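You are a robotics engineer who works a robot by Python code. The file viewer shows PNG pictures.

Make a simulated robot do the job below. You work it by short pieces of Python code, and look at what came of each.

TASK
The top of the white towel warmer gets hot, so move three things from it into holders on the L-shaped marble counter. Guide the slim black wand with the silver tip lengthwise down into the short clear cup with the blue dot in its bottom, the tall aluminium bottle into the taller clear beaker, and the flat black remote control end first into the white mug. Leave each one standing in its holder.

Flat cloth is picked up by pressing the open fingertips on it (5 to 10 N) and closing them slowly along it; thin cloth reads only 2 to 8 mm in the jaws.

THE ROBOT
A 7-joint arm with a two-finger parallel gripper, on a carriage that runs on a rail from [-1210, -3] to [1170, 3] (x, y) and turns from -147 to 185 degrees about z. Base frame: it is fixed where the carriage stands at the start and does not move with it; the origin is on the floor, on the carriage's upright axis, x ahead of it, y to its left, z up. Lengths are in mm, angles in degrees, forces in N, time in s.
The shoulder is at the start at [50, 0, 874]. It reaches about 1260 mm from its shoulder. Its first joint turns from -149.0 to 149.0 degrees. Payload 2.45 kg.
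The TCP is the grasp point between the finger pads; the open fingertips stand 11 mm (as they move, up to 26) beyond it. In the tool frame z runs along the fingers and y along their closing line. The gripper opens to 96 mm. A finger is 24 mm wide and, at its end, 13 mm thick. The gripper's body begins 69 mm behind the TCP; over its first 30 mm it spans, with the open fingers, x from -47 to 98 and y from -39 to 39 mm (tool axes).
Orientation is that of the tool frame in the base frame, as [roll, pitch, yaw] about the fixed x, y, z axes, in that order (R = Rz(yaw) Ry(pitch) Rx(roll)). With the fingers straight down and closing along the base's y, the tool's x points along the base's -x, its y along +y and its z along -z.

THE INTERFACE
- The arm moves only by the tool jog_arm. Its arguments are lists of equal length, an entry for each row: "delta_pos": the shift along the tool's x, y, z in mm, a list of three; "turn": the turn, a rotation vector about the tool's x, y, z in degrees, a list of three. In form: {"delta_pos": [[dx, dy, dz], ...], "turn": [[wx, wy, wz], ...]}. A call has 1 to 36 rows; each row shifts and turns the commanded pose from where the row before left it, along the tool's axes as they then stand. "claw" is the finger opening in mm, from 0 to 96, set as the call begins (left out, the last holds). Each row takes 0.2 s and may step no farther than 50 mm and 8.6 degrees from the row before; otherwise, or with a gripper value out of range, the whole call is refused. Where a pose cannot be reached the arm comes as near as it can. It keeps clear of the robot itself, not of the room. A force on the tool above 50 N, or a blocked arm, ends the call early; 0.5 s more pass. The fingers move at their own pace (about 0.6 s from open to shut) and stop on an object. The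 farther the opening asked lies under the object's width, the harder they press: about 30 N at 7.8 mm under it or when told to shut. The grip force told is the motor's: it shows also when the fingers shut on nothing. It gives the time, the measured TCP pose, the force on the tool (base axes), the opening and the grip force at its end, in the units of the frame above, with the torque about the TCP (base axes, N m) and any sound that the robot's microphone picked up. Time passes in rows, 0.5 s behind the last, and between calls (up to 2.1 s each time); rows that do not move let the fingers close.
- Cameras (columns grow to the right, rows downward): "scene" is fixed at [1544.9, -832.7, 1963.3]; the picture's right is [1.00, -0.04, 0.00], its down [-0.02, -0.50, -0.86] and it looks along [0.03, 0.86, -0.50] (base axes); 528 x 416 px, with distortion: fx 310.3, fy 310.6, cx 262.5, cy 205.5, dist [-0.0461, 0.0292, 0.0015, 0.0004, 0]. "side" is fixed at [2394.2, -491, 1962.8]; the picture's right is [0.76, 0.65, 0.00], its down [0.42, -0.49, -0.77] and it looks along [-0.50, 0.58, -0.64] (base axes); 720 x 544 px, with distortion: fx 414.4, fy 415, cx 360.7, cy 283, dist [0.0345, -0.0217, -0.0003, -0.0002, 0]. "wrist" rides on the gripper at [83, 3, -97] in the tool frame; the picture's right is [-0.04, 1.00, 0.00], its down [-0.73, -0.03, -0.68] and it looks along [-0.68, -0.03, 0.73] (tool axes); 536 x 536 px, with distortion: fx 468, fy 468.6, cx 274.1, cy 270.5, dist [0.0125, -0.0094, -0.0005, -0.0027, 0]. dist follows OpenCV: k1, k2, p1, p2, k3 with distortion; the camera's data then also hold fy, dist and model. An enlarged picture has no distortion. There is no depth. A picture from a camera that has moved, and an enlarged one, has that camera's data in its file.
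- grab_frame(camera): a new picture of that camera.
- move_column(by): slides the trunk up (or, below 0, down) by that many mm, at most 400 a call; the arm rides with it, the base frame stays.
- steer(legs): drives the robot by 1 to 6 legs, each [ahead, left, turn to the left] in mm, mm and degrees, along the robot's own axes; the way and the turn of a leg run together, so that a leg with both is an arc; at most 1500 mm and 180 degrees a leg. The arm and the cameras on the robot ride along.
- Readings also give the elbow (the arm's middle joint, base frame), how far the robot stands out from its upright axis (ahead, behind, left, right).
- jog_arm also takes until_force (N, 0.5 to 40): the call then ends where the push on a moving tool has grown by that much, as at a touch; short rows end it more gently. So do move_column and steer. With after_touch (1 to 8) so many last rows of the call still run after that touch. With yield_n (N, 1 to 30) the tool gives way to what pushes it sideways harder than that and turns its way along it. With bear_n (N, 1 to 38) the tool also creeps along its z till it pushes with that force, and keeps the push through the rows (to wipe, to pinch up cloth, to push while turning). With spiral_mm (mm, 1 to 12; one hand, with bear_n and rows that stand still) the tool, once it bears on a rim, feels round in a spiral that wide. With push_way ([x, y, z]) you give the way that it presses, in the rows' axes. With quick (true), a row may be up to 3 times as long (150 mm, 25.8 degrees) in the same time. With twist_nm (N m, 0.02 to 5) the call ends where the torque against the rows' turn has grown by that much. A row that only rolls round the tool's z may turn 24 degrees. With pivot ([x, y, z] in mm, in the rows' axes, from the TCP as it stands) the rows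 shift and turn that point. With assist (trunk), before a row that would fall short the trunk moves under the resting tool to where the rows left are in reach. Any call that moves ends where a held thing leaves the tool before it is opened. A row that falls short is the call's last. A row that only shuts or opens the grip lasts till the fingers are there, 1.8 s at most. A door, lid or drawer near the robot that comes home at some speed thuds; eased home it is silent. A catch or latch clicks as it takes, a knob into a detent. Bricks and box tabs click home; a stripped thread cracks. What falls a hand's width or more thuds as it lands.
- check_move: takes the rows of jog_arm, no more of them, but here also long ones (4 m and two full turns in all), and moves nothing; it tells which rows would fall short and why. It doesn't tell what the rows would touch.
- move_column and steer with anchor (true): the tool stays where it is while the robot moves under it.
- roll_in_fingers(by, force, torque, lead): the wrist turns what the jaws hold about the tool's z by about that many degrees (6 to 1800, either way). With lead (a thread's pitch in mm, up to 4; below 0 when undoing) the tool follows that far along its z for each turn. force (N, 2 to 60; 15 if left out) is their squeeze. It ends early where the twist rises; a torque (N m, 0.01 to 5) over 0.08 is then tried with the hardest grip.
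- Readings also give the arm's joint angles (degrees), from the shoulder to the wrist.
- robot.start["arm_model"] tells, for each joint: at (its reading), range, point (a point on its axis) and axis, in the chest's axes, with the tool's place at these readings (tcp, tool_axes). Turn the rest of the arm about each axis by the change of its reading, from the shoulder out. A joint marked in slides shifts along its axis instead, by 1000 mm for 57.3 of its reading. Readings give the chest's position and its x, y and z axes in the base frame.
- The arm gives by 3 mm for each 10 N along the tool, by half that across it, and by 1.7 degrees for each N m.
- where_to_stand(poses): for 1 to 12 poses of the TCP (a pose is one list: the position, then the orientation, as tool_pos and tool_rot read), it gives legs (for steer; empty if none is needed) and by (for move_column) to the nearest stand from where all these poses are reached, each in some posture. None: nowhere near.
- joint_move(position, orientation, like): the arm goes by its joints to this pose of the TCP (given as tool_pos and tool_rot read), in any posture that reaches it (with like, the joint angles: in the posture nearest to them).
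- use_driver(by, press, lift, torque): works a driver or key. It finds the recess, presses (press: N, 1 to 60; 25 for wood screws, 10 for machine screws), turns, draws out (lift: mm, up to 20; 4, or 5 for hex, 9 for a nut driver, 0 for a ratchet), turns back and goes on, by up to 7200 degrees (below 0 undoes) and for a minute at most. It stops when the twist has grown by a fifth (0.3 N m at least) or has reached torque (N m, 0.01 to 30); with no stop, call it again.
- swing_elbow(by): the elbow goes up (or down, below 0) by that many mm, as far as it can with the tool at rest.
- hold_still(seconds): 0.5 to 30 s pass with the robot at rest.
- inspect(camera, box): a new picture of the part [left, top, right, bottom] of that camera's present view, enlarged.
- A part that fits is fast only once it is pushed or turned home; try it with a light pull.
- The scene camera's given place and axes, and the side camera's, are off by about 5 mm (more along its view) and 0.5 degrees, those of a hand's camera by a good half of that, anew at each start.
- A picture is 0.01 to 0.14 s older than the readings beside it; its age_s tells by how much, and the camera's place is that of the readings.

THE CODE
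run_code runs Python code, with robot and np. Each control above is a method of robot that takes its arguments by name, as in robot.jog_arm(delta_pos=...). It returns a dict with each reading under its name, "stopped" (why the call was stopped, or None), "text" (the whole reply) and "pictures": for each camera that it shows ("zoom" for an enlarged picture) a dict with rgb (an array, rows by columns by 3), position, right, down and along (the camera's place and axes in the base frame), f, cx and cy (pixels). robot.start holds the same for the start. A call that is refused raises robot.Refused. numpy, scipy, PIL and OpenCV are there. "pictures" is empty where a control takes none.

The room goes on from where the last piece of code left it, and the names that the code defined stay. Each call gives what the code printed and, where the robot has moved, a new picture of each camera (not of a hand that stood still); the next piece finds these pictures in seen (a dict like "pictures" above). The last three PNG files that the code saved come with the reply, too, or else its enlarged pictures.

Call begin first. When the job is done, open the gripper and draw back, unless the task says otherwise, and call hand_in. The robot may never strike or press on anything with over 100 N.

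Request:
begin()

```text
The code runs in /workdir/runs/start0.
time: 0.0
tool_pos: [740.8, 176.8, 999.4]
tool_rot: [179.9, 0.5, 179.9]
ft_force: [0.1, 0.4, -0.5]
ft_torque: [-0.01, 0.0, -0.02]
opening: 96.1
finger_force: 0.0
joint angles: [-14.4, 115.7, 9.7, 9.1, 0.0, -115.2, 14.4]
elbow: [651.4, 153.3, 1174.9]
trunk travel left (down, up): [-379.0, 331.0]
robot x, y, heading: [-2.4, -1.3, 0.3]
stands out: [1380.0, 1421.0, 319.0, 219.0]
chest position: [-0.8, 1.2, 874.7]
chest axes: [[1.0, 0.0, 0.0], [0.0, 1.0, 0.0], [0.0, 0.0, 1.0]]
at 0 s; pictures: scene, wrist, side
```

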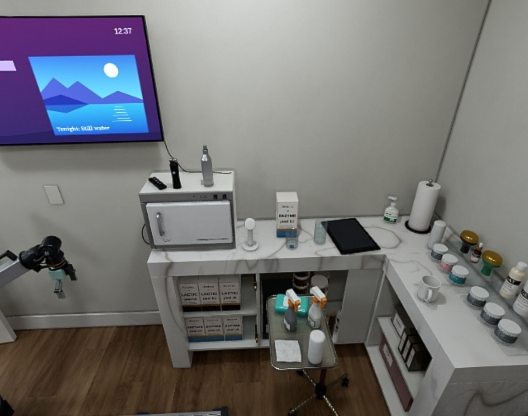

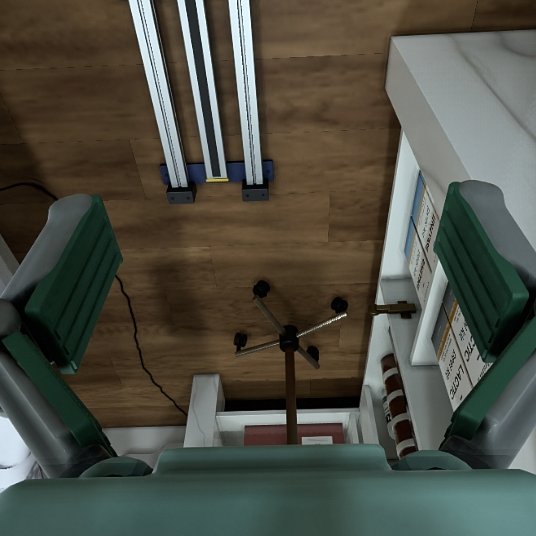

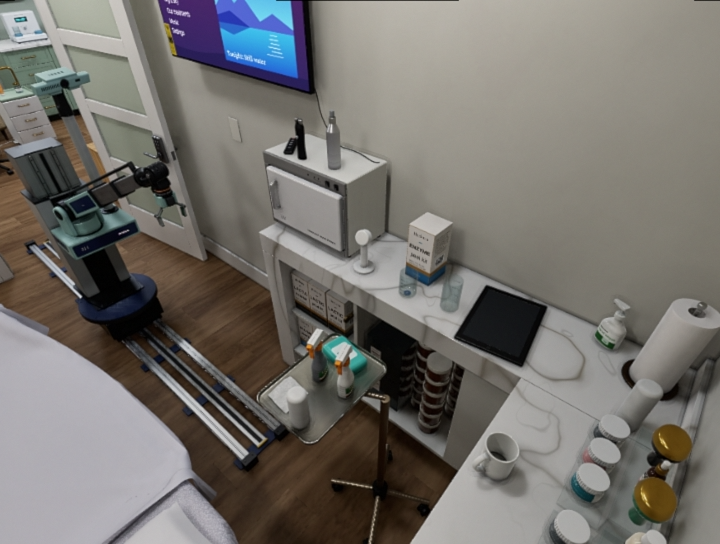

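```python
print(robot.start.keys())
print(robot.start['arm_model'])
for k,v in robot.start['pictures'].items():
    print(k,{a:b for a,b in v.items() if a!='rgb'})
from PIL import Image
def save(p,name):
    Image.fromarray(np.asarray(p['rgb']).astype(np.uint8)).save(name)
z1=robot.inspect(camera='side',box=[260,95,380,185]); save(z1['pictures']['zoom'],'z1.png')
z2=robot.inspect(camera='side',box=[370,220,490,330]); save(z2['pictures']['zoom'],'z2.png')
z3=robot.inspect(camera='scene',box=[135,135,235,205]); save(z3['pictures']['zoom'],'z3.png')
print({a:b for a,b in z1['pictures']['zoom'].items() if a!='rgb'}, z1['pictures']['zoom']['rgb'].shape)
print(z1['text'])
```

```text
dict_keys(['stopped', 'text', 'time', 'tool_pos', 'tool_rot', 'ft_force', 'ft_torque', 'opening', 'finger_force', 'joint angles', 'elbow', 'trunk travel left (down, up)', 'robot x, y, heading', 'stands out', 'chest position', 'chest axes', 'pictures', 'arm_model'])
{'at': [-14.39, 115.66, 9.72, 9.13, 0.0, -115.16, 14.4], 'range': [[-147.0, 147.0], [38.0, 138.0], [0.0, 17.0], [0.0, 17.0], [-164.0, 164.0], [-115.0, 115.0], [-172.0, 172.0]], 'point': [[50.0, 0.0, -130.0], [50.0, 0.0, 0.0], [494.9, 114.2, 220.6], [651.5, 154.3, 298.3], [651.5, 154.3, 298.3], [738.8, 176.8, 341.6], [739.3, 176.9, 276.6]], 'axis': [[0.0, 0.0, -1.0], [0.2486, -0.9686, 0.0], [0.8731, 0.2241, 0.433], [0.8731, 0.2241, 0.433], [0.8731, 0.2241, 0.433], [0.2485, -0.9686, 0.0001], [0.0083, 0.0021, -1.0]], 'slides': [False, False, True, True, False, False, False], 'tcp': [740.6, 177.2, 125.0], 'tool_axes': [[-1.0, 0.0001, -0.0083], [0.0001, 1.0, 0.0021], [0.0083, 0.0021, -1.0]]}
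scene {'position': array([1544.9, -832.7, 1963.3]), 'right': array([ 0.9992, -0.0395,  0.    ]), 'down': array([-0.0198, -0.5021, -0.8646]), 'along': array([ 0.0341,  0.8639, -0.5024]), 'f': 310.3, 'cx': 262.5, 'cy': 205.5, 'fy': 310.6, 'dist': array([-0.0461,  0.0292,  0.0015,  0.0004,  0.    ]), 'model': 'radial', 'age_s': 0.043}
wrist {'position': array([ 657.5,  181.3, 1096. ]), 'right': array([0.0398, 0.9992, 0.001 ]), 'down': array([ 0.7274, -0.0297,  0.6856]), 'along': array([ 0.685 , -0.0265, -0.728 ]), 'f': 468.0, 'cx': 274.1, 'cy': 270.5, 'fy': 468.6, 'dist': array([ 0.0125, -0.0094, -0.0005, -0.0027,  0.    ]), 'model': 'radial', 'age_s': 0.039}
side {'position': array([2394.2, -491. , 1962.8]), 'right': array([0.7566, 0.6538, 0.    ]), 'down': array([ 0.4199, -0.4859, -0.7665]), 'along': array([-0.5012,  0.58  , -0.6422]), 'f': 414.4, 'cx': 360.7, 'cy': 283.0, 'fy': 415.0, 'dist': array([ 0.0345, -0.0217, -0.0003, -0.0002,  0.    ]), 'model': 'radial', 'age_s': 0.026}
{'position': array([2394.2, -491. , 1962.8]), 'right': array([0.7566, 0.6538, 0.    ]), 'down': array([ 0.4199, -0.4859, -0.7665]), 'along': array([-0.5012,  0.58  , -0.6422]), 'f': 2494.7, 'cx': 603.8, 'cy': 1127.8, 'age_s': 0.026} (546, 720, 3)
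6.02 times; it has an f, cx and cy of its own
at 0 s; pictures: z1.png, z2.png, z3.png
```

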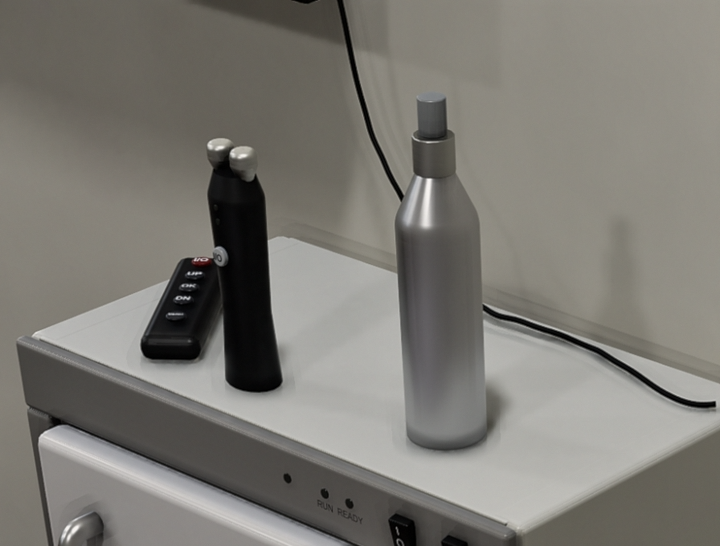

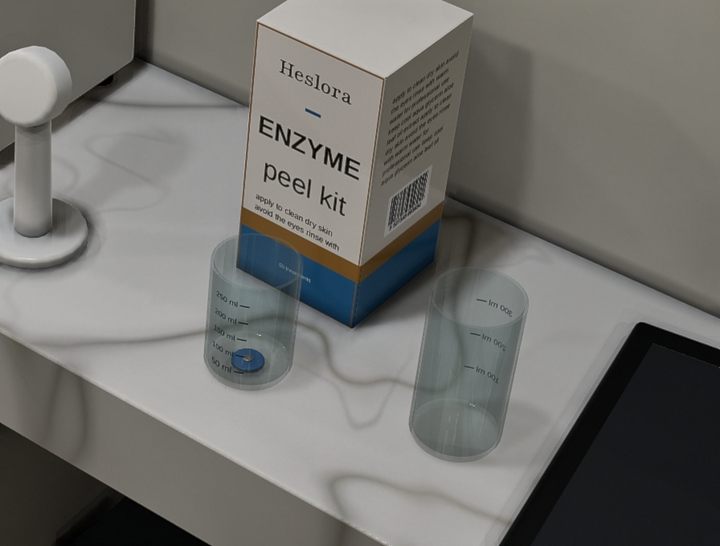

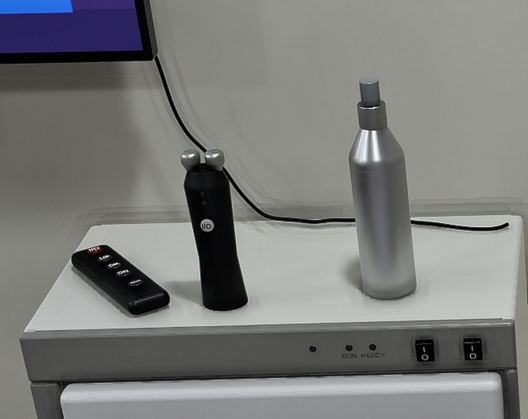

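```python
Z={}
Z['s1']=z1['pictures']['zoom'];Z['s2']=z2['pictures']['zoom'];Z['c1']=z3['pictures']['zoom']
def zoom(cam,box,name):
    p=robot.inspect(camera=cam,box=box)['pictures']['zoom']; Z[name]=p; save(p,name+'.png'); return p
zoom('scene',[255,185,345,260],'c2')
zoom('scene',[395,250,475,320],'c3')
zoom('side',[440,400,560,500],'s3')
```

```text
at 0 s; pictures: c2.png, c3.png, s3.png
```

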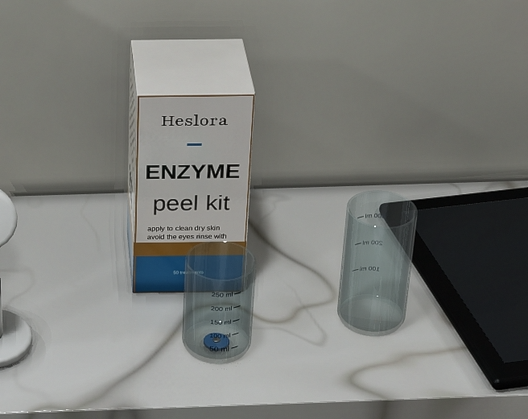

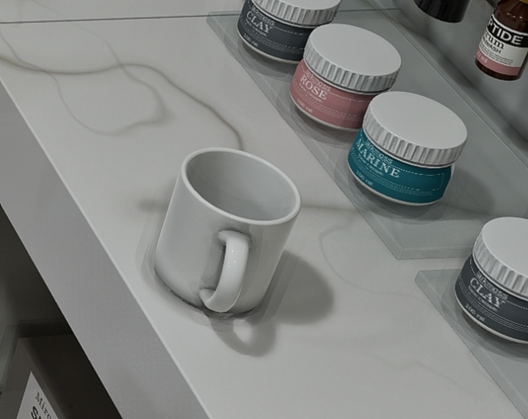

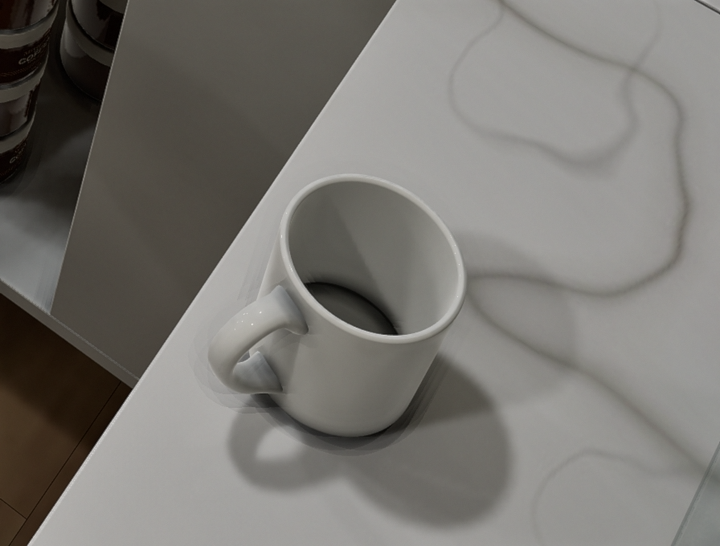

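```python
import cv2
np.set_printoptions(precision=1,suppress=True,linewidth=150)
def ray(p,uv):
    u,v=uv
    f=p['f'];fy=p.get('fy',f)
    if p.get('dist') is not None:
        K=np.array([[f,0,p['cx']],[0,fy,p['cy']],[0,0,1.]])
        x,y=cv2.undistortPoints(np.array([[[u,v]]],float),K,np.array(p['dist'],float))[0,0]
    else: x,y=(u-p['cx'])/f,(v-p['cy'])/fy
    d=x*np.array(p['right'])+y*np.array(p['down'])+np.array(p['along'])
    return np.array(p['position'],float),d/np.linalg.norm(d)
def proj(p,X):
    X=np.atleast_2d(X)-np.array(p['position'])
    c=np.stack([X@np.array(p['right']),X@np.array(p['down']),X@np.array(p['along'])],1)
    f=p['f'];fy=p.get('fy',f)
    K=np.array([[f,0,p['cx']],[0,fy,p['cy']],[0,0,1.]])
    d=np.array(p['dist'],float) if p.get('dist') is not None else np.zeros(5)
    return cv2.projectPoints(c.astype(float),np.zeros(3),np.zeros(3),K,d)[0][:,0]
def tri(*obs):
    A=np.zeros((3,3));b=np.zeros(3);rs=[]
    for p,uv in obs:
        o,d=ray(p,uv);M=np.eye(3)-np.outer(d,d);A+=M;b+=M@o;rs.append((o,M))
    X=np.linalg.solve(A,b)
    return X,[round(float(np.linalg.norm(M@(X-o))),1) for o,M in rs]
def onz(p,uv,z):
    o,d=ray(p,uv);return o+d*(z-o[2])/d[2]
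S=robot.start['pictures']
for n,a,b in [('bottle top',(431,97),(369,81)),('wand ballL',(220,150),(190,159)),('wand ballR',(243,160),(214,159)),('wand btn',(220,256),(207,225)),('remote red',(201,260),(94,249)),('remote last',(175,314),(135,282)),('warmer FL',(33,336),(24,333)),('warmer FR',(517,531),(514,319)),('led',(287,478),(313,349)),('bottle base',(446,428),(388,285)),('wand base',(254,378),(225,298))]:
    print(n,*tri((Z['s1'],a),(Z['c1'],b)))
for n,a,b in [('dot',(247,358),(216,341)),('cup rim',(257,258),(220,259)),('beaker rim',(480,296),(381,211)),('beaker bot',(456,430),(372,313)),('box FTL',(257,22),(135,96)),('box FTR',(385,79),(253,95)),('box TBR',(473,13),(244,39))]:
    print(n,*tri((Z['s2'],a),(Z['c2'],b)))
print('mug rim',*tri((Z['s3'],(373,258)),(Z['c3'],(241,186))))
```

```text
bottle top [1326.4  588.  1479.5] [5.4, 5.4]
wand ballL [1161.9  562.8 1418. ] [6.4, 6.4]
wand ballR [1183.6  562.4 1417.3] [5.9, 5.9]
wand btn [1172.6  545.2 1359.2] [5.4, 5.4]
remote red [1030.7  647.6 1291.1] [6.3, 6.3]
remote last [1089.8  570.5 1291.1] [6.0, 6.0]
warmer FL [ 996.2  519.1 1266. ] [6.4, 6.4]
warmer FR [1450.   520.4 1268.5] [4.5, 4.5]
led [1262.9  505.7 1249.2] [5.2, 5.2]
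bottle base [1325.2  589.7 1272.9] [5.1, 5.1]
wand base [1173.9  563.3 1273.8] [3.9, 3.9]
dot [1755.6  515.3  924.2] [4.6, 4.6]
cup rim [1755.2  516.7 1020.7] [4.4, 4.4]
beaker rim [1915.2  555.7 1046. ] [4.8, 4.8]
beaker bot [1917.5  552.7  923.8] [3.2, 3.2]
box FTL [1678.5  607.2 1149. ] [3.7, 3.7]
box FTR [1791.8  604.1 1149.5] [3.8, 3.8]
box TBR [1797.3  711.9 1154.6] [4.8, 4.8]
mug rim [2314.3  123.2 1013. ] [0.9, 0.9]
at 0 s; pictures: none, as the robot has not moved
```

```python
zoom('side',[0,60,240,340],'s4')
zoom('side',[240,300,420,460],'s5')
zoom('scene',[250,275,360,385],'c5')
```

```text
at 0 s; pictures: s4.png, s5.png, c5.png
```

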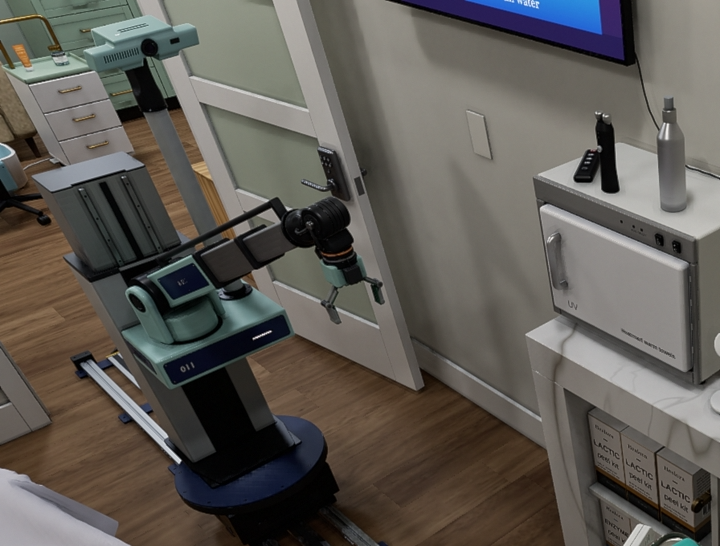

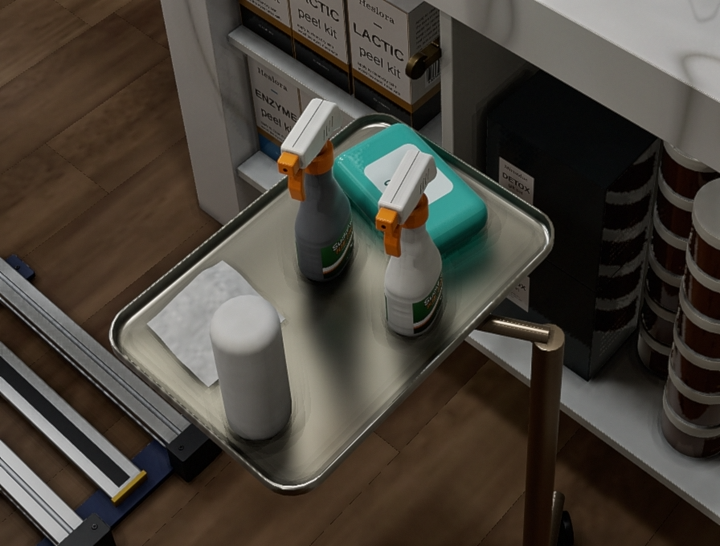

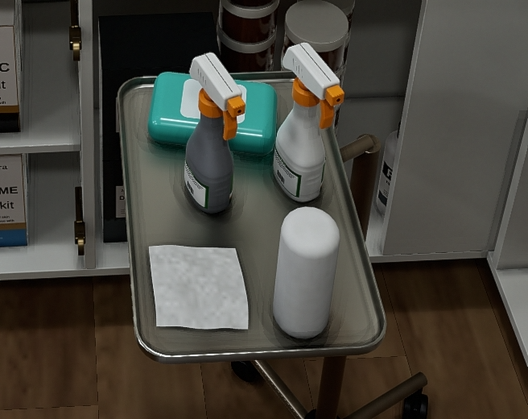

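```python
for n,a,b in [('spray1 top',(322,102),(205,56)),('spray2 top',(420,152),(299,46)),('can top',(245,315),(310,222)),('tray near-left',(113,340),(145,352)),('tray near-right',(292,488),(378,345)),('tray far-left',(375,116),(122,82))]:
    print(n,*tri((Z['s5'],a),(Z['c5'],b)))
for n,a,b in [('TV BR',(313,93),(163,141)),('counter FL',(259,232),(147,263)),('counter inner',(521,378),(386,254)),('white thing top',(363,237),(250,222))]:
    print(n,*tri((S['side'],a),(S['scene'],b)))
print('TV BR',*tri((Z['s4'],(630,65)),(Z['c1'],(155,58))))
for uv in [(0,305),(60,335),(170,425),(215,495)]:
    print('bed',onz(S['side'],uv,700))
print('TJ head',onz(S['side'],(62,78),1500))
```

```text
spray1 top [1696.3  113.6 1001.2] [2.1, 2.1]
spray2 top [1805.3  128.   999. ] [2.9, 2.9]
can top [1784.6  -69.3  950.2] [0.9, 0.9]
tray near-left [1617.6 -106.1  797.6] [0.3, 0.3]
tray near-right [1861.1 -105.8  802.5] [4.5, 4.5]
tray far-left [1612.7  261.4  806.1] [0.8, 0.8]
TV BR [1095.2  719.  1464.3] [8.5, 8.5]
counter FL [999.3 412.6 919.9] [6.7, 6.7]
counter inner [2248.9  425.1  922.2] [1.8, 1.8]
white thing top [1533.3  518.7 1080. ] [0.1, 0.1]
TV BR [1104.8  705.5 1466.6] [7.0, 7.0]
bed [ 305.9 -503.3  700. ]
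bed [ 696.  -403.2  700. ]
bed [1409.1 -327.3  700. ]
bed [1717.3 -360.4  700. ]
TJ head [ 255.7  114.5 1500. ]
at 0 s; pictures: none, as the robot has not moved
```

```python
from scipy.spatial.transform import Rotation as Rot, Slerp
from scipy.optimize import least_squares
AM=robot.start['arm_model']
def Rm(rpy): return Rot.from_euler('xyz',rpy,degrees=True).as_matrix()
def rpy(R): return Rot.from_matrix(R).as_euler('xyz',degrees=True)
def ori(yaw,pitch,camup=True):
    # tool z points to heading yaw, pitch deg below horizontal
    a,b=np.radians([yaw,pitch])
    z=np.array([np.cos(a)*np.cos(b),np.sin(a)*np.cos(b),-np.sin(b)])
    x=np.array([np.cos(a)*np.sin(b),np.sin(a)*np.sin(b),np.cos(b)])
    if not camup: x=-x
    return np.stack([x,np.cross(z,x),z],1)
def fk(q):
    R=np.eye(3);t=np.zeros(3)
    for i in range(7):
        d=q[i]-AM['at'][i];ax=np.array(AM['axis'][i]);ax=ax/np.linalg.norm(ax);p=np.array(AM['point'][i])
        if AM['slides'][i]: Ri=np.eye(3);ti=ax*d*1000/57.3
        else: Ri=Rot.from_rotvec(ax*np.radians(d)).as_matrix();ti=p-Ri@p
        t=t+R@ti;R=R@Ri
    return R@np.array(AM['tcp'])+t, R@np.array(AM['tool_axes']).T
lo=np.array(AM['range'])[:,0];hi=np.array(AM['range'])[:,1]
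def ik(P,R,chest,n=12):
    sols=[];rng=np.random.default_rng(0)
    def res(q):
        p,r=fk(q);return np.r_[(p+chest-P)/10,Rot.from_matrix(r.T@R).as_rotvec()*57.3/2,(q[2]-q[3])*.01]
    for k in range(n):
        s=least_squares(res,lo+(hi-lo)*rng.uniform(.1,.9,7),bounds=(lo,hi),max_nfev=60)
        if s.cost<0.01 and not any(np.abs(s.x-t).max()<3 for t in sols): sols.append(s.x)
    return sols
last=robot.start
def show(r):
    global last
    last=r
    for k in ['stopped','time','tool_pos','tool_rot','ft_force','ft_torque','opening','finger_force','joint angles','robot x, y, heading','chest position']:
        if k in r: print(k,r[k],end=' | ')
    print()
    for l in r['text'].split('\n'):
        if any(w in l.lower() for w in ['sound','heard','short','microph','thud','click']): print('  >>',l)
    return r
r=show(robot.move_column(by=325))
print(r['text'])
ch=np.array([700,0,1200.])
for P,R in [((1173,563,1385),ori(90,10)),((1173,450,1480),ori(90,10)),((1325,589,1420),ori(90,10)),((1085,577,1295),ori(127,45))]:
    print(P,ik(np.array(P),R,ch))
```

```text
stopped None | time 4.3 | tool_pos [740.8, 176.6, 1323.4] | tool_rot [179.9, 0.5, 179.9] | ft_force [0.5, -0.5, -0.1] | ft_torque [0.02, -0.01, 0.02] | opening 96.1 | finger_force 0.0 | joint angles [-14.4, 115.8, 9.7, 9.1, 0.0, -115.3, 14.4] | robot x, y, heading [-2.4, -1.3, 0.3] | chest position [0.1, 0.3, 1196.8] | 
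time: 4.3
tool_pos: [740.8, 176.6, 1323.4]
tool_rot: [179.9, 0.5, 179.9]
ft_force: [0.5, -0.5, -0.1]
ft_torque: [0.02, -0.01, 0.02]
opening: 96.1
finger_force: 0.0
joint angles: [-14.4, 115.8, 9.7, 9.1, 0.0, -115.3, 14.4]
elbow: [649.0, 155.4, 1496.5]
trunk travel left (down, up): [-704.0, 6.0]
robot x, y, heading: [-2.4, -1.3, 0.3]
stands out: [1380.0, 1421.0, 319.0, 219.0]
chest position: [0.1, 0.3, 1196.8]
chest axes: [[1.0, 0.0, 0.0], [0.0, 1.0, 0.0], [0.0, 0.0, 1.0]]
(1173, 563, 1385) [array([ -39.6,  112.1,    3.8,    3.8, -117.6,   58.9,  -56.5]), array([-39.6, 112.1,   3.8,   3.8,  62.4, -58.9, 123.5])]
(1173, 450, 1480) [array([ -29.2,  123.2,    3.4,    3.4, -115.4,   72.1,  -50.1]), array([-29.2, 123.2,   3.4,   3.4,  64.6, -72.1, 129.9])]
(1325, 589, 1420) [array([ -33.2,  110.6,    7.8,    7.8, -113.1,   63.7,  -61. ]), array([-33.2, 110.6,   7.8,   7.8,  66.9, -63.7, 119. ])]
(1085, 577, 1295) [array([ -46.8,  111.7,    6.1,    6.1, -135.2,   98.6,  -67.8]), array([-46.8, 111.7,   6.1,   6.1,  44.8, -98.6, 112.2])]
at 4 s; pictures: scene, wrist, side
```

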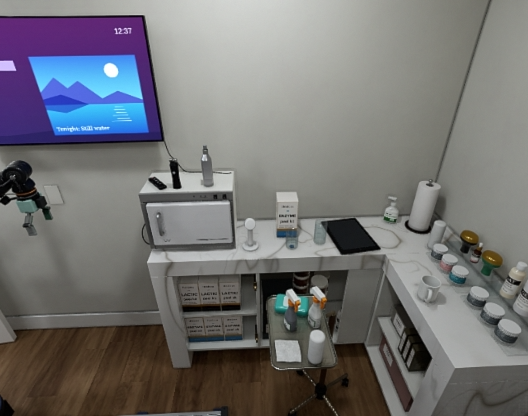

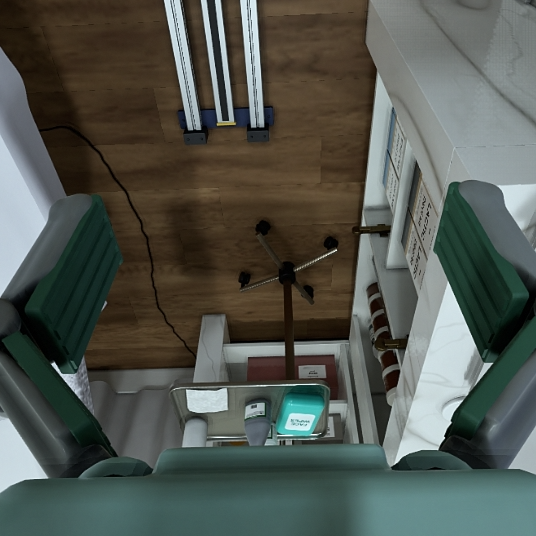

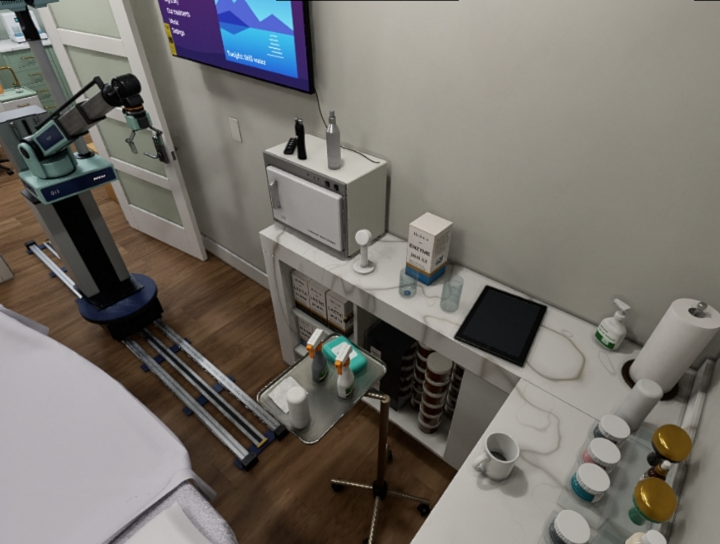

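```python
def cur(r=None):
    r=r or last
    return np.array(r['tool_pos'],float),Rm(r['tool_rot'])
def rows(P0,R0,P1,R1,step=30,astep=6,ease=True,nmin=1):
    ang=np.degrees(np.linalg.norm(Rot.from_matrix(R0.T@R1).as_rotvec()))
    n0=max(np.linalg.norm(P1-P0)/step,ang/astep)
    n=int(np.ceil(max(n0,nmin)))
    if ease and n>=3:
        w=np.ones(n+2);w[0]=w[-1]=.35;w[1]=w[-2]=.7
    else: w=np.ones(n)
    s=np.r_[0,np.cumsum(w)/w.sum()]
    sl=Slerp([0,1],Rot.from_matrix([R0,R1]))
    dp=[];tn=[]
    for a,b in zip(s[:-1],s[1:]):
        Ra=sl(min(a,1)).as_matrix();Rb=sl(min(b,1)).as_matrix()
        dp.append((Ra.T@((P1-P0)*(b-a))).round(3).tolist());tn.append(np.degrees(Rot.from_matrix(Ra.T@Rb).as_rotvec()).round(4).tolist())
    return dp,tn
def goto(P=None,R=None,step=30,astep=6,check=False,quiet=False,**kw):
    global last
    P0,R0=cur()
    P=P0 if P is None else np.array(P,float);R=R0 if R is None else R
    dp,tn=rows(P0,R0,P,R,step,astep)
    if check:
        print(robot.check_move(delta_pos=dp[:36],turn=tn[:36])['text'],len(dp));return
    for i in range(0,len(dp),36):
        r=robot.jog_arm(delta_pos=dp[i:i+36],turn=tn[i:i+36],**kw)
        last=r
        if r['stopped']: break
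    if not quiet or r['stopped']: show(r)
    return r
print(onz(S['side'],(205,260),0))
P1=np.array([620,300,1450.]);R1=ori(90,10)
P0,R0=cur()
print(np.degrees(Rot.from_matrix(R0.T@R1).as_rotvec()))
goto(P1,R1,check=True)
print(ik(P1,R1,np.array([0,0,1197.])))
```

```text
[-246.9  694.3    0. ]
[-61.4  62.2  74. ]
would fall short: row 2, 3, 4, 5, 6, 7, 8, 10 (row 2: joint 6 at its end (1 is at the shoulder); short by 9.0 mm and 4.0 degrees; another posture of the arm reaches the last pose; with assist the robot looks for a place from which the rows are in reach) 22
[array([  -8.7,  116.8,    5.3,    5.3, -102.8,   86.9,  -62.1]), array([ -8.6, 116.7,   5.3,   5.3,  77.2, -86.9, 117.9])]
at 4 s; pictures: scene, wrist, side
```

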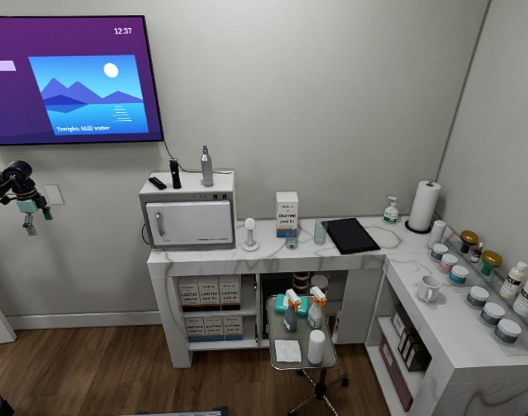

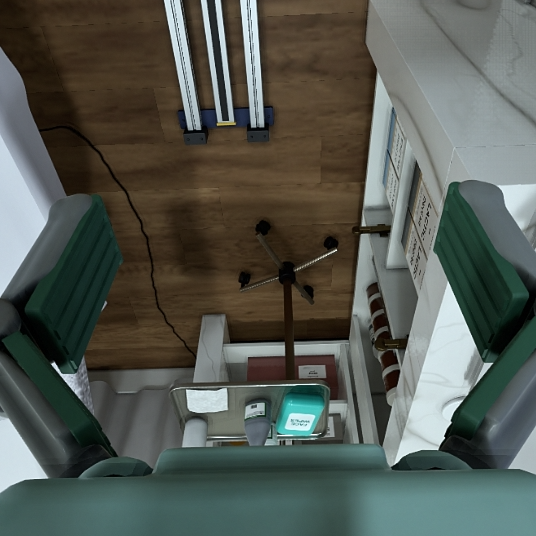

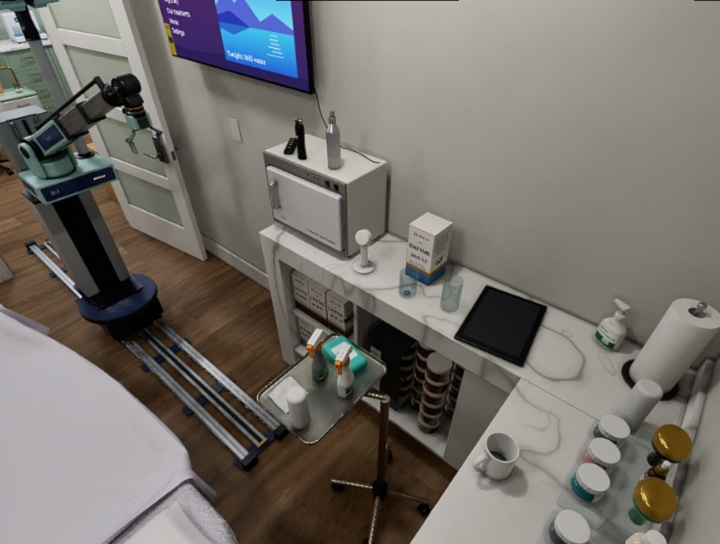

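```python
r=show(robot.joint_move(position=P1.tolist(),orientation=rpy(R1).tolist(),like=[-8.6,116.7,5.3,5.3,77.2,-86.9,117.9]))
print(cur()[1].round(3).tolist())
```

```text
stopped None | time 7.4 | tool_pos [620.5, 299.9, 1450.1] | tool_rot [-179.7, -80.1, 89.8] | ft_force [1.2, -0.6, 0.0] | ft_torque [-0.01, 0.01, -0.02] | opening 96.1 | finger_force 0.0 | joint angles [-8.7, 116.8, 5.6, 5.1, 77.3, -87.0, 117.9] | robot x, y, heading [-2.4, -1.3, 0.3] | chest position [0.1, 0.3, 1196.7] | 
[[0.001, 1.0, -0.002], [0.172, 0.002, 0.985], [0.985, -0.001, -0.172]]
at 7 s; pictures: scene, wrist, side
```

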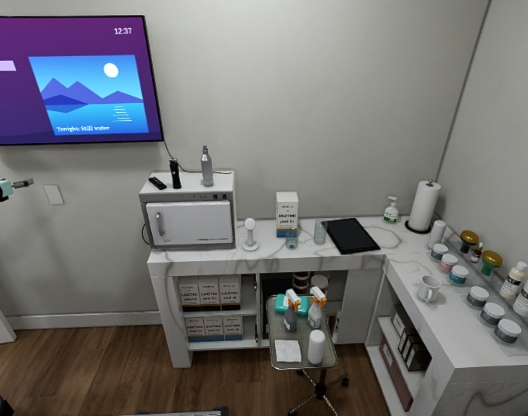

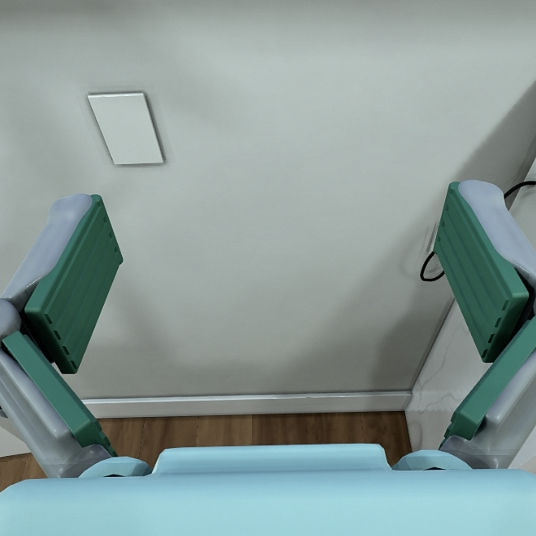

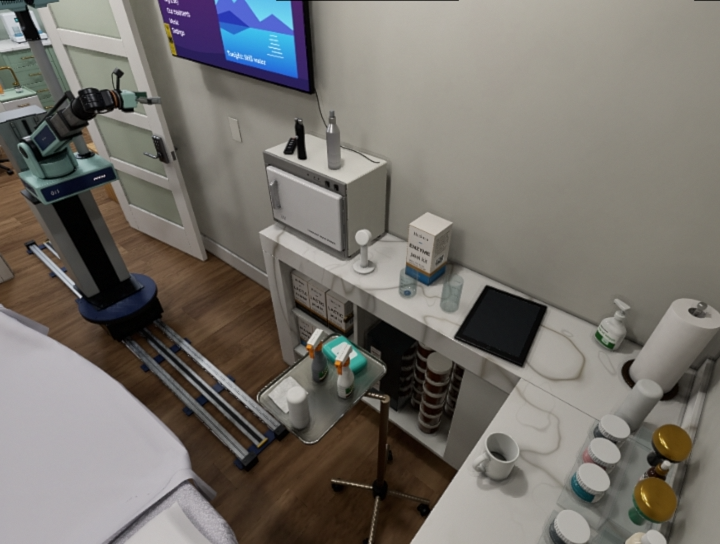

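```python
r=show(robot.steer(legs=[[780,0,0]]))
```

```text
stopped None | time 11.8 | tool_pos [1403.5, 304.8, 1451.3] | tool_rot [179.9, -80.1, 90.4] | ft_force [-0.2, 0.6, 0.3] | ft_torque [0.01, 0.02, -0.03] | opening 96.1 | finger_force 0.1 | joint angles [-8.6, 116.7, 5.6, 5.1, 77.4, -87.0, 117.8] | robot x, y, heading [783.1, 4.0, 0.2] | chest position [783.5, 2.0, 1196.2] |
at 12 s; pictures: scene, wrist, side
```

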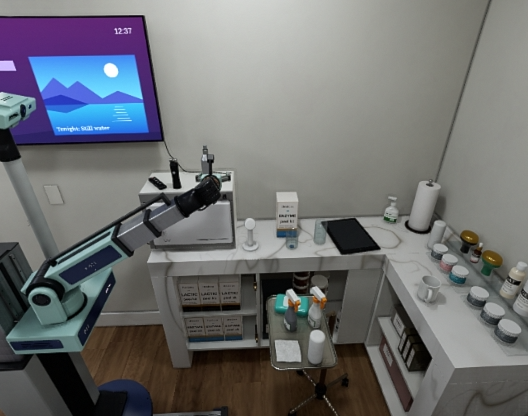

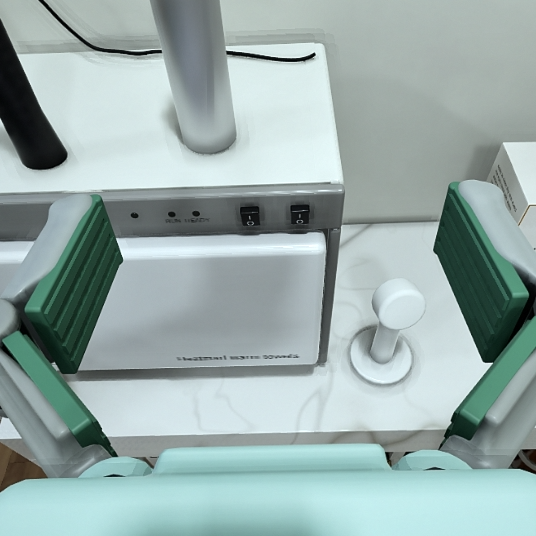

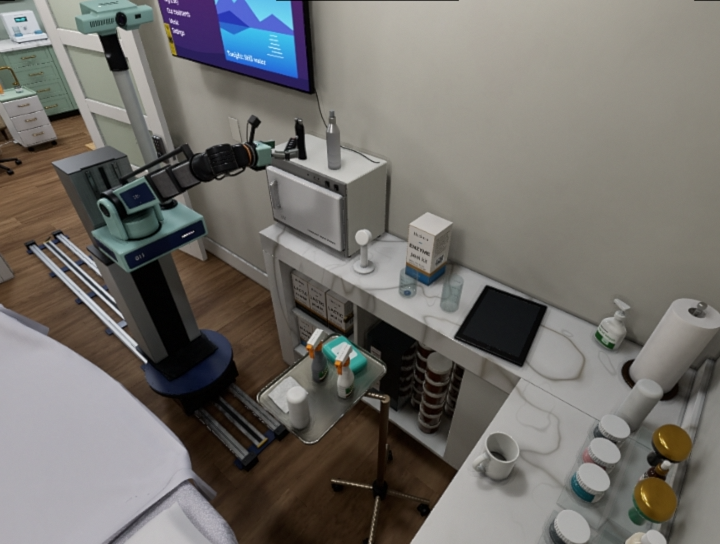

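```python
V={}
def snap(name):
    g=robot.grab_frame(camera='wrist');p=g['pictures']['wrist'];p['tool']=cur();V[name]=p;save(p,name+'.png');return p
snap('w0')
goto([1700,320,1330],ori(90,10),quiet=True)
goto([1760,430,1170],ori(85,10),check=True)
goto([1760,430,1170],ori(85,10))
p=snap('w1');print({a:b for a,b in p.items() if a!='rgb'})
```

```text
every row is in reach 9
stopped None | time 17.1 | tool_pos [1760.7, 430.8, 1168.3] | tool_rot [-179.3, -79.8, 84.3] | ft_force [-0.4, 0.2, -0.5] | ft_torque [-0.02, 0.03, 0.0] | opening 96.1 | finger_force 0.0 | joint angles [-13.3, 90.7, 13.8, 13.3, 79.0, -72.1, 94.2] | robot x, y, heading [783.5, 4.0, 0.2] | chest position [784.0, 1.6, 1196.2] | 
{'position': array([1756.7,  349. , 1267.9]), 'right': array([ 1. , -0.1, -0. ]), 'down': array([-0.1, -0.8, -0.6]), 'along': array([ 0. ,  0.6, -0.8]), 'f': 468.0, 'cx': 274.1, 'cy': 270.5, 'fy': 468.6, 'dist': array([ 0., -0., -0., -0.,  0.]), 'model': 'radial', 'age_s': 0.039, 'tool': (array([1760.7,  430.8, 1168.3]), array([[ 0. ,  1. ,  0.1],
       [ 0.2, -0.1,  1. ],
       [ 1. , -0. , -0.2]]))}
at 17 s; pictures: scene, wrist, side, w0.png, w1.png
```

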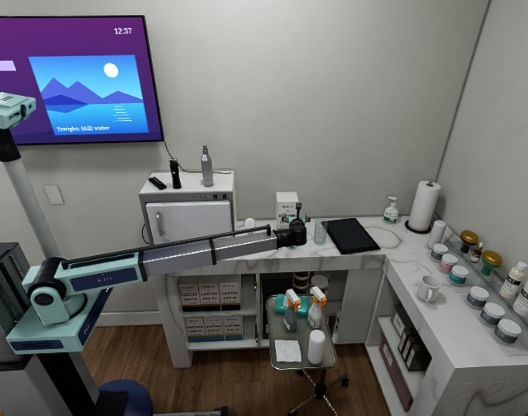

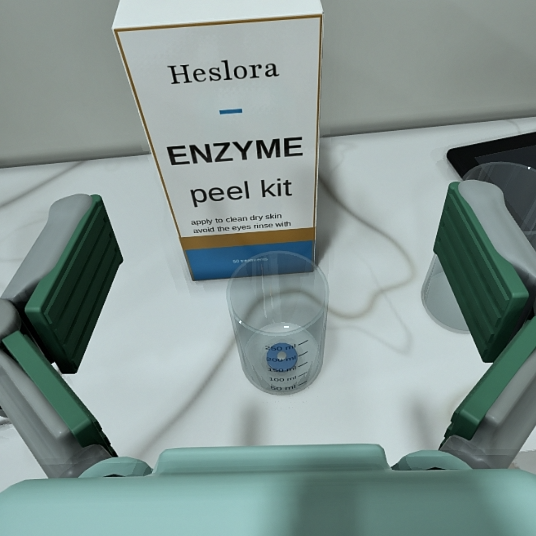

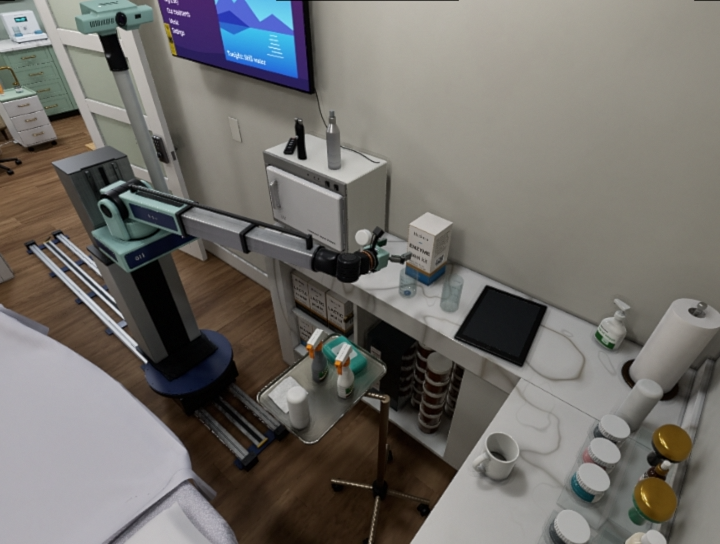

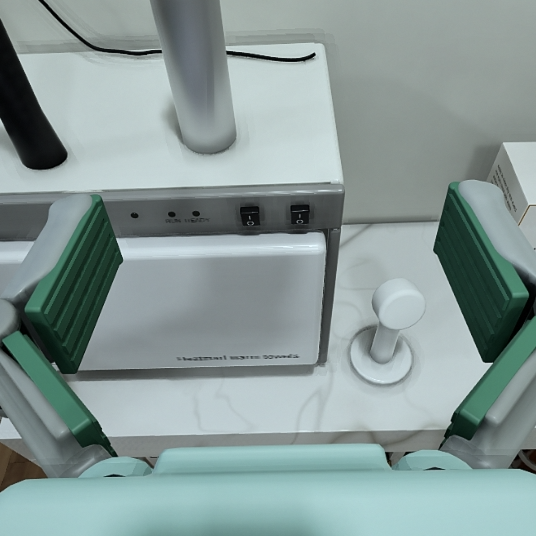

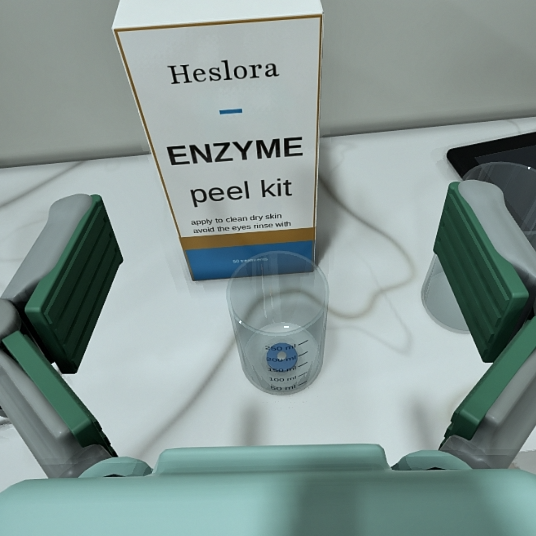

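```python
def wz(name,box):
    p=robot.inspect(camera='wrist',box=box)['pictures']['zoom'];p['tool']=cur();V[name]=p;save(p,name+'.png');return p
wz('w1z',[200,240,360,400])
goto([1730,380,1100],ori(65,10),check=True)
goto([1730,380,1100],ori(65,10))
snap('w2')
```

```text
every row is in reach 6
stopped None | time 18.8 | tool_pos [1729.4, 379.0, 1102.3] | tool_rot [178.8, -80.1, 66.2] | ft_force [-0.4, 0.6, -0.3] | ft_torque [0.03, 0.03, 0.0] | opening 96.1 | finger_force 0.0 | joint angles [-12.7, 86.0, 10.8, 10.3, 80.6, -52.3, 92.4] | robot x, y, heading [783.5, 4.0, 0.2] | chest position [784.0, 1.6, 1196.2] |
at 19 s; pictures: scene, wrist, side, w1z.png, w2.png
```

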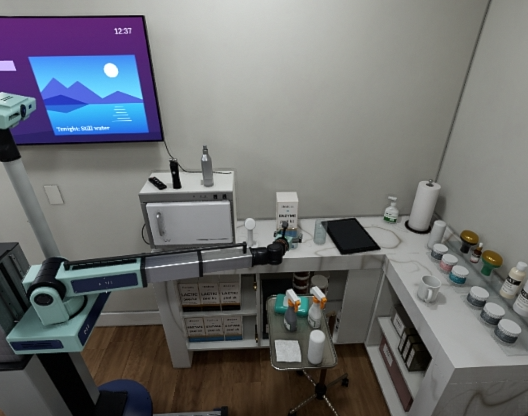

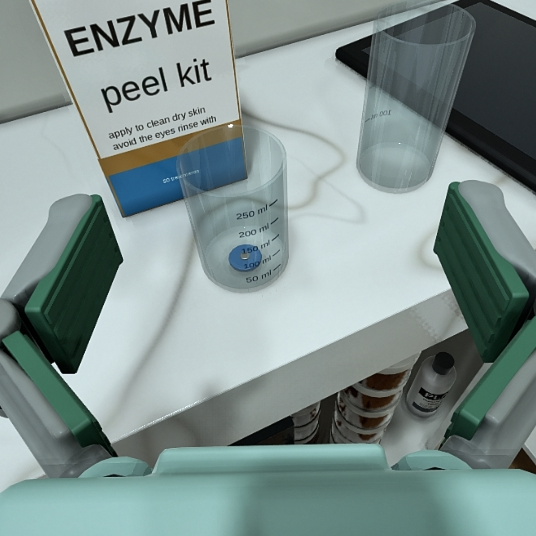

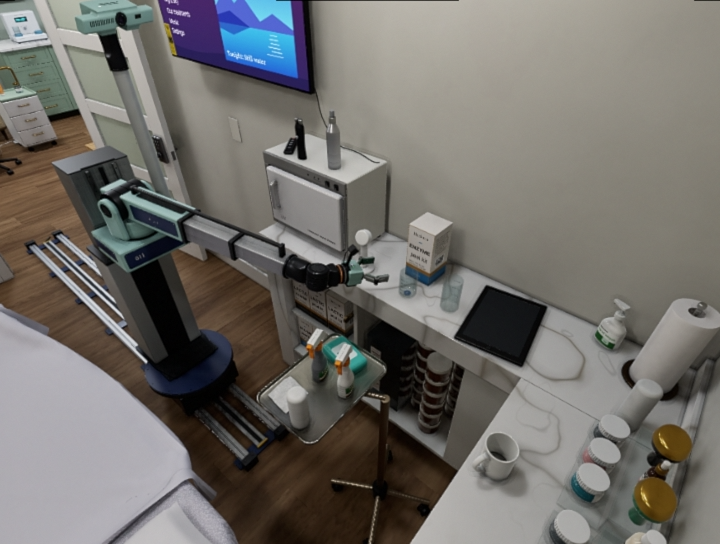

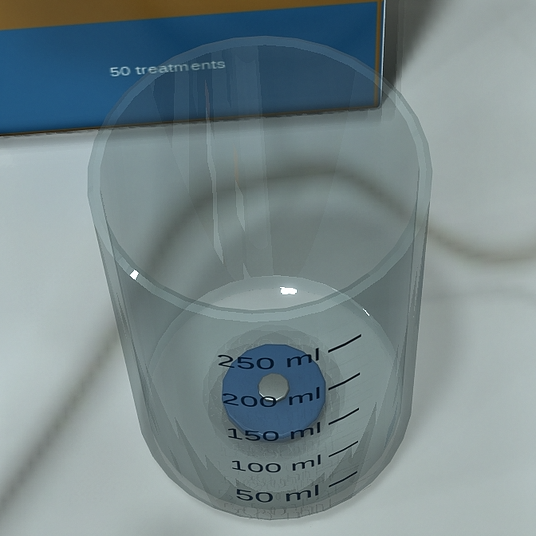

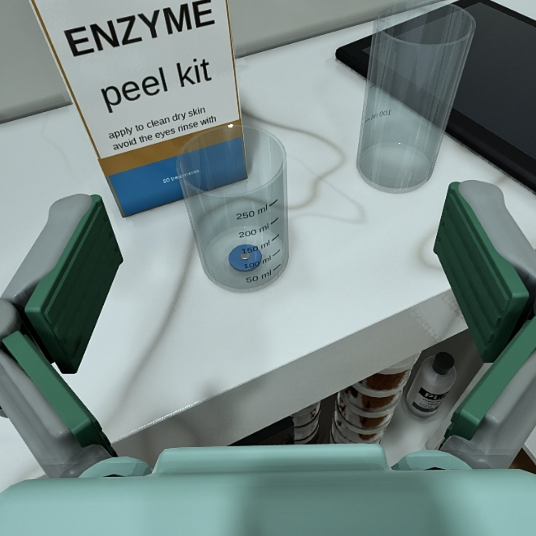

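```python
wz('w2z',[140,110,330,300])
wz('w2b',[320,0,520,200])
goto([1850,450,1170],ori(55,10),check=True)
goto([1850,450,1170],ori(55,10))
snap('w3')
```

```text
every row is in reach 8
stopped None | time 20.9 | tool_pos [1849.7, 449.0, 1168.8] | tool_rot [179.4, -79.9, 55.5] | ft_force [0.7, 0.6, -0.2] | ft_torque [0.04, 0.0, -0.01] | opening 96.1 | finger_force 0.0 | joint angles [-16.9, 90.6, 13.8, 13.4, 73.1, -39.1, 103.6] | robot x, y, heading [783.5, 4.0, 0.2] | chest position [784.0, 1.6, 1196.2] |
at 21 s; pictures: scene, wrist, side, w2z.png, w2b.png, w3.png
```

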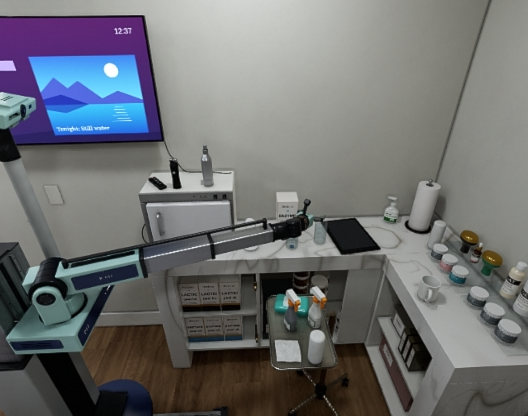

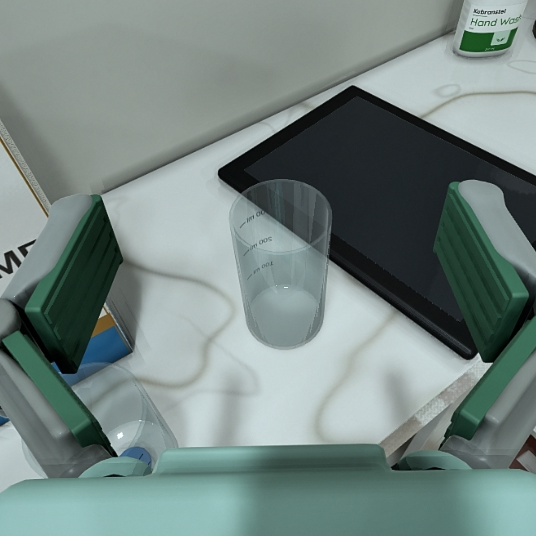

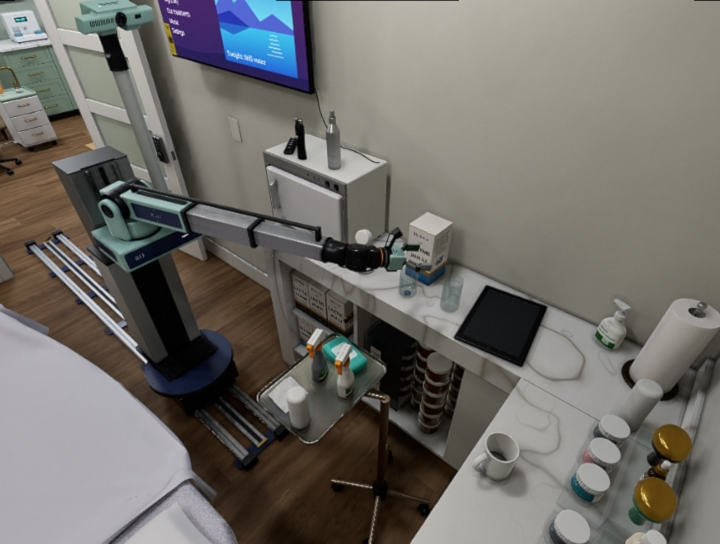

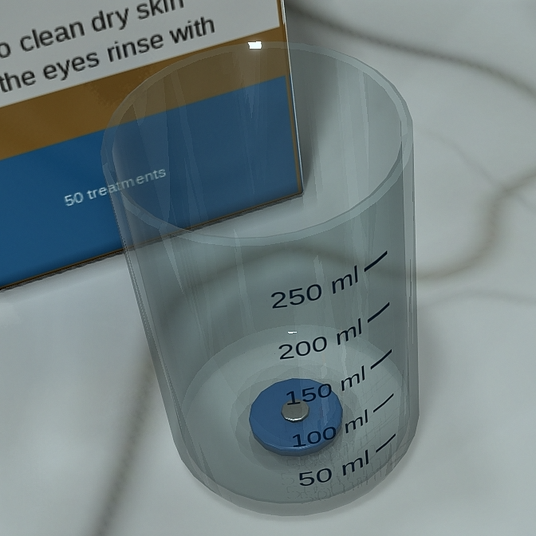

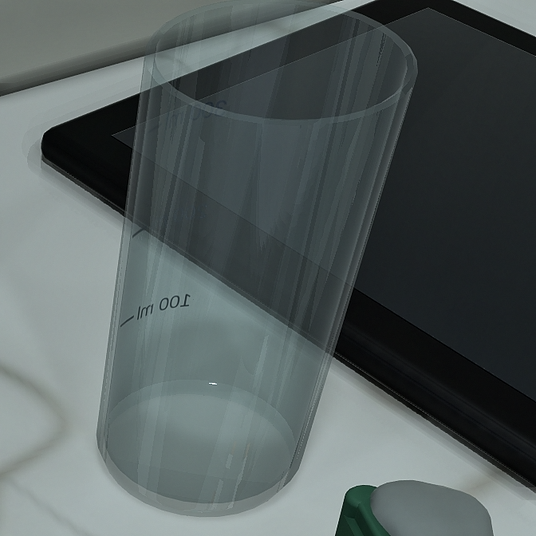

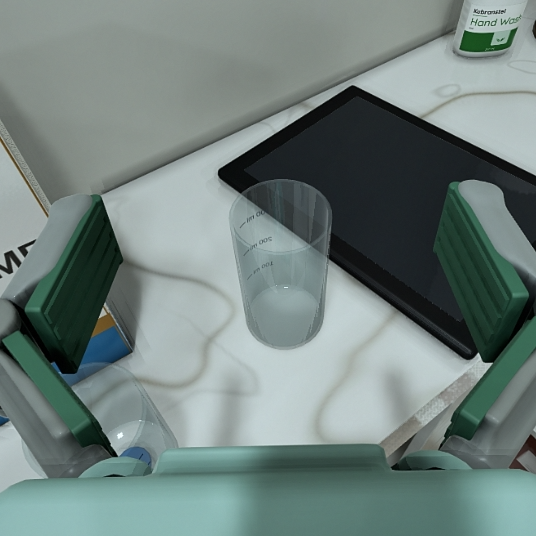

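```python
wz('w3z',[190,170,380,360])
def fitcirc(obs,x0):
    def res(x):
        out=[]
        for p,pts in obs:
            for uv in pts:
                X=onz(p,uv,x[2]);out.append(np.hypot(*(X[:2]-x[:2]))-x[3])
        return np.array(out)
    s=least_squares(res,x0);return s.x,np.abs(s.fun).max().round(2)
cup_obs=[(V['w1z'],[(88,180),(120,88),(200,42),(262,36),(350,58),(415,118),(432,185),(400,268),(330,313),(260,322),(170,301),(112,250)]),
 (V['w2z'],[(103,165),(125,100),(190,55),(270,40),(360,60),(405,105),(412,140),(385,190),(320,230),(240,246),(160,233),(115,198)])]
print('cup',fitcirc(cup_obs,[1755,516,1020,28]))
print('dot',tri((V['w1z'],(273,386)),(V['w2z'],(295,410))), tri((V['w1z'],(273,386)),(V['w2z'],(295,410)),(Z['s2'],(247,358)),(Z['c2'],(216,341))))
print('box corner',tri((V['w1z'],(380,106)),(V['w2z'],(301,194))))
print('50',tri((V['w1z'],(117,72)),(V['w2z'],(72,200))))
```

```text
cup (array([1764.9,  523.1, 1014.9,   33.8]), np.float64(1.55))
dot (array([1765.3,  523.5,  920.9]), [0.4, 0.4]) (array([1760.2,  516.4,  926.9]), [6.0, 3.9, 5.3, 8.1])
box corner (array([1804.1,  610.6,  913.2]), [0.1, 0.1])
50 (array([1733.1,  609.7,  941. ]), [0.4, 0.4])
at 21 s; pictures: w3z.png
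```

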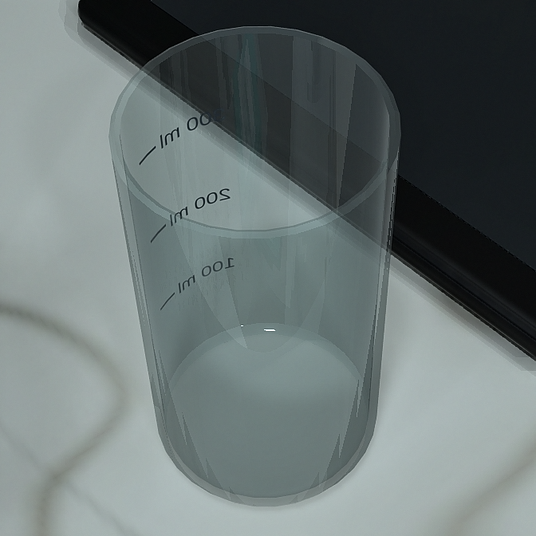

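```python
bk_obs=[(V['w3z'],[(110,135),(130,80),(190,38),(255,26),(330,40),(385,85),(400,130),(380,185),(320,228),(255,238),(170,218),(122,175)]),
 (V['w2b'],[(147,55),(175,92),(240,116),(310,123),(380,110),(416,72),(400,35),(350,10)])]
print('beaker',fitcirc(bk_obs,[1920,560,1040,34]))
goto([1700,330,1330],ori(85,10),quiet=True)
goto([1300,370,1400],ori(90,5),check=True)
goto([1300,370,1400],ori(90,5))
snap('w4')
```

```text
beaker (array([1928.6,  561. , 1043.5,   33.9]), np.float64(1.2))
every row is in reach 16
stopped None | time 27.2 | tool_pos [1300.2, 367.7, 1400.8] | tool_rot [-179.0, -85.2, 88.8] | ft_force [0.0, 0.5, -0.1] | ft_torque [0.02, -0.02, -0.03] | opening 96.1 | finger_force 0.0 | joint angles [-17.8, 114.5, 2.4, 2.0, 77.9, -75.9, 116.8] | robot x, y, heading [783.5, 4.0, 0.2] | chest position [783.9, 1.5, 1196.2] |
at 27 s; pictures: scene, wrist, side, w4.png
```

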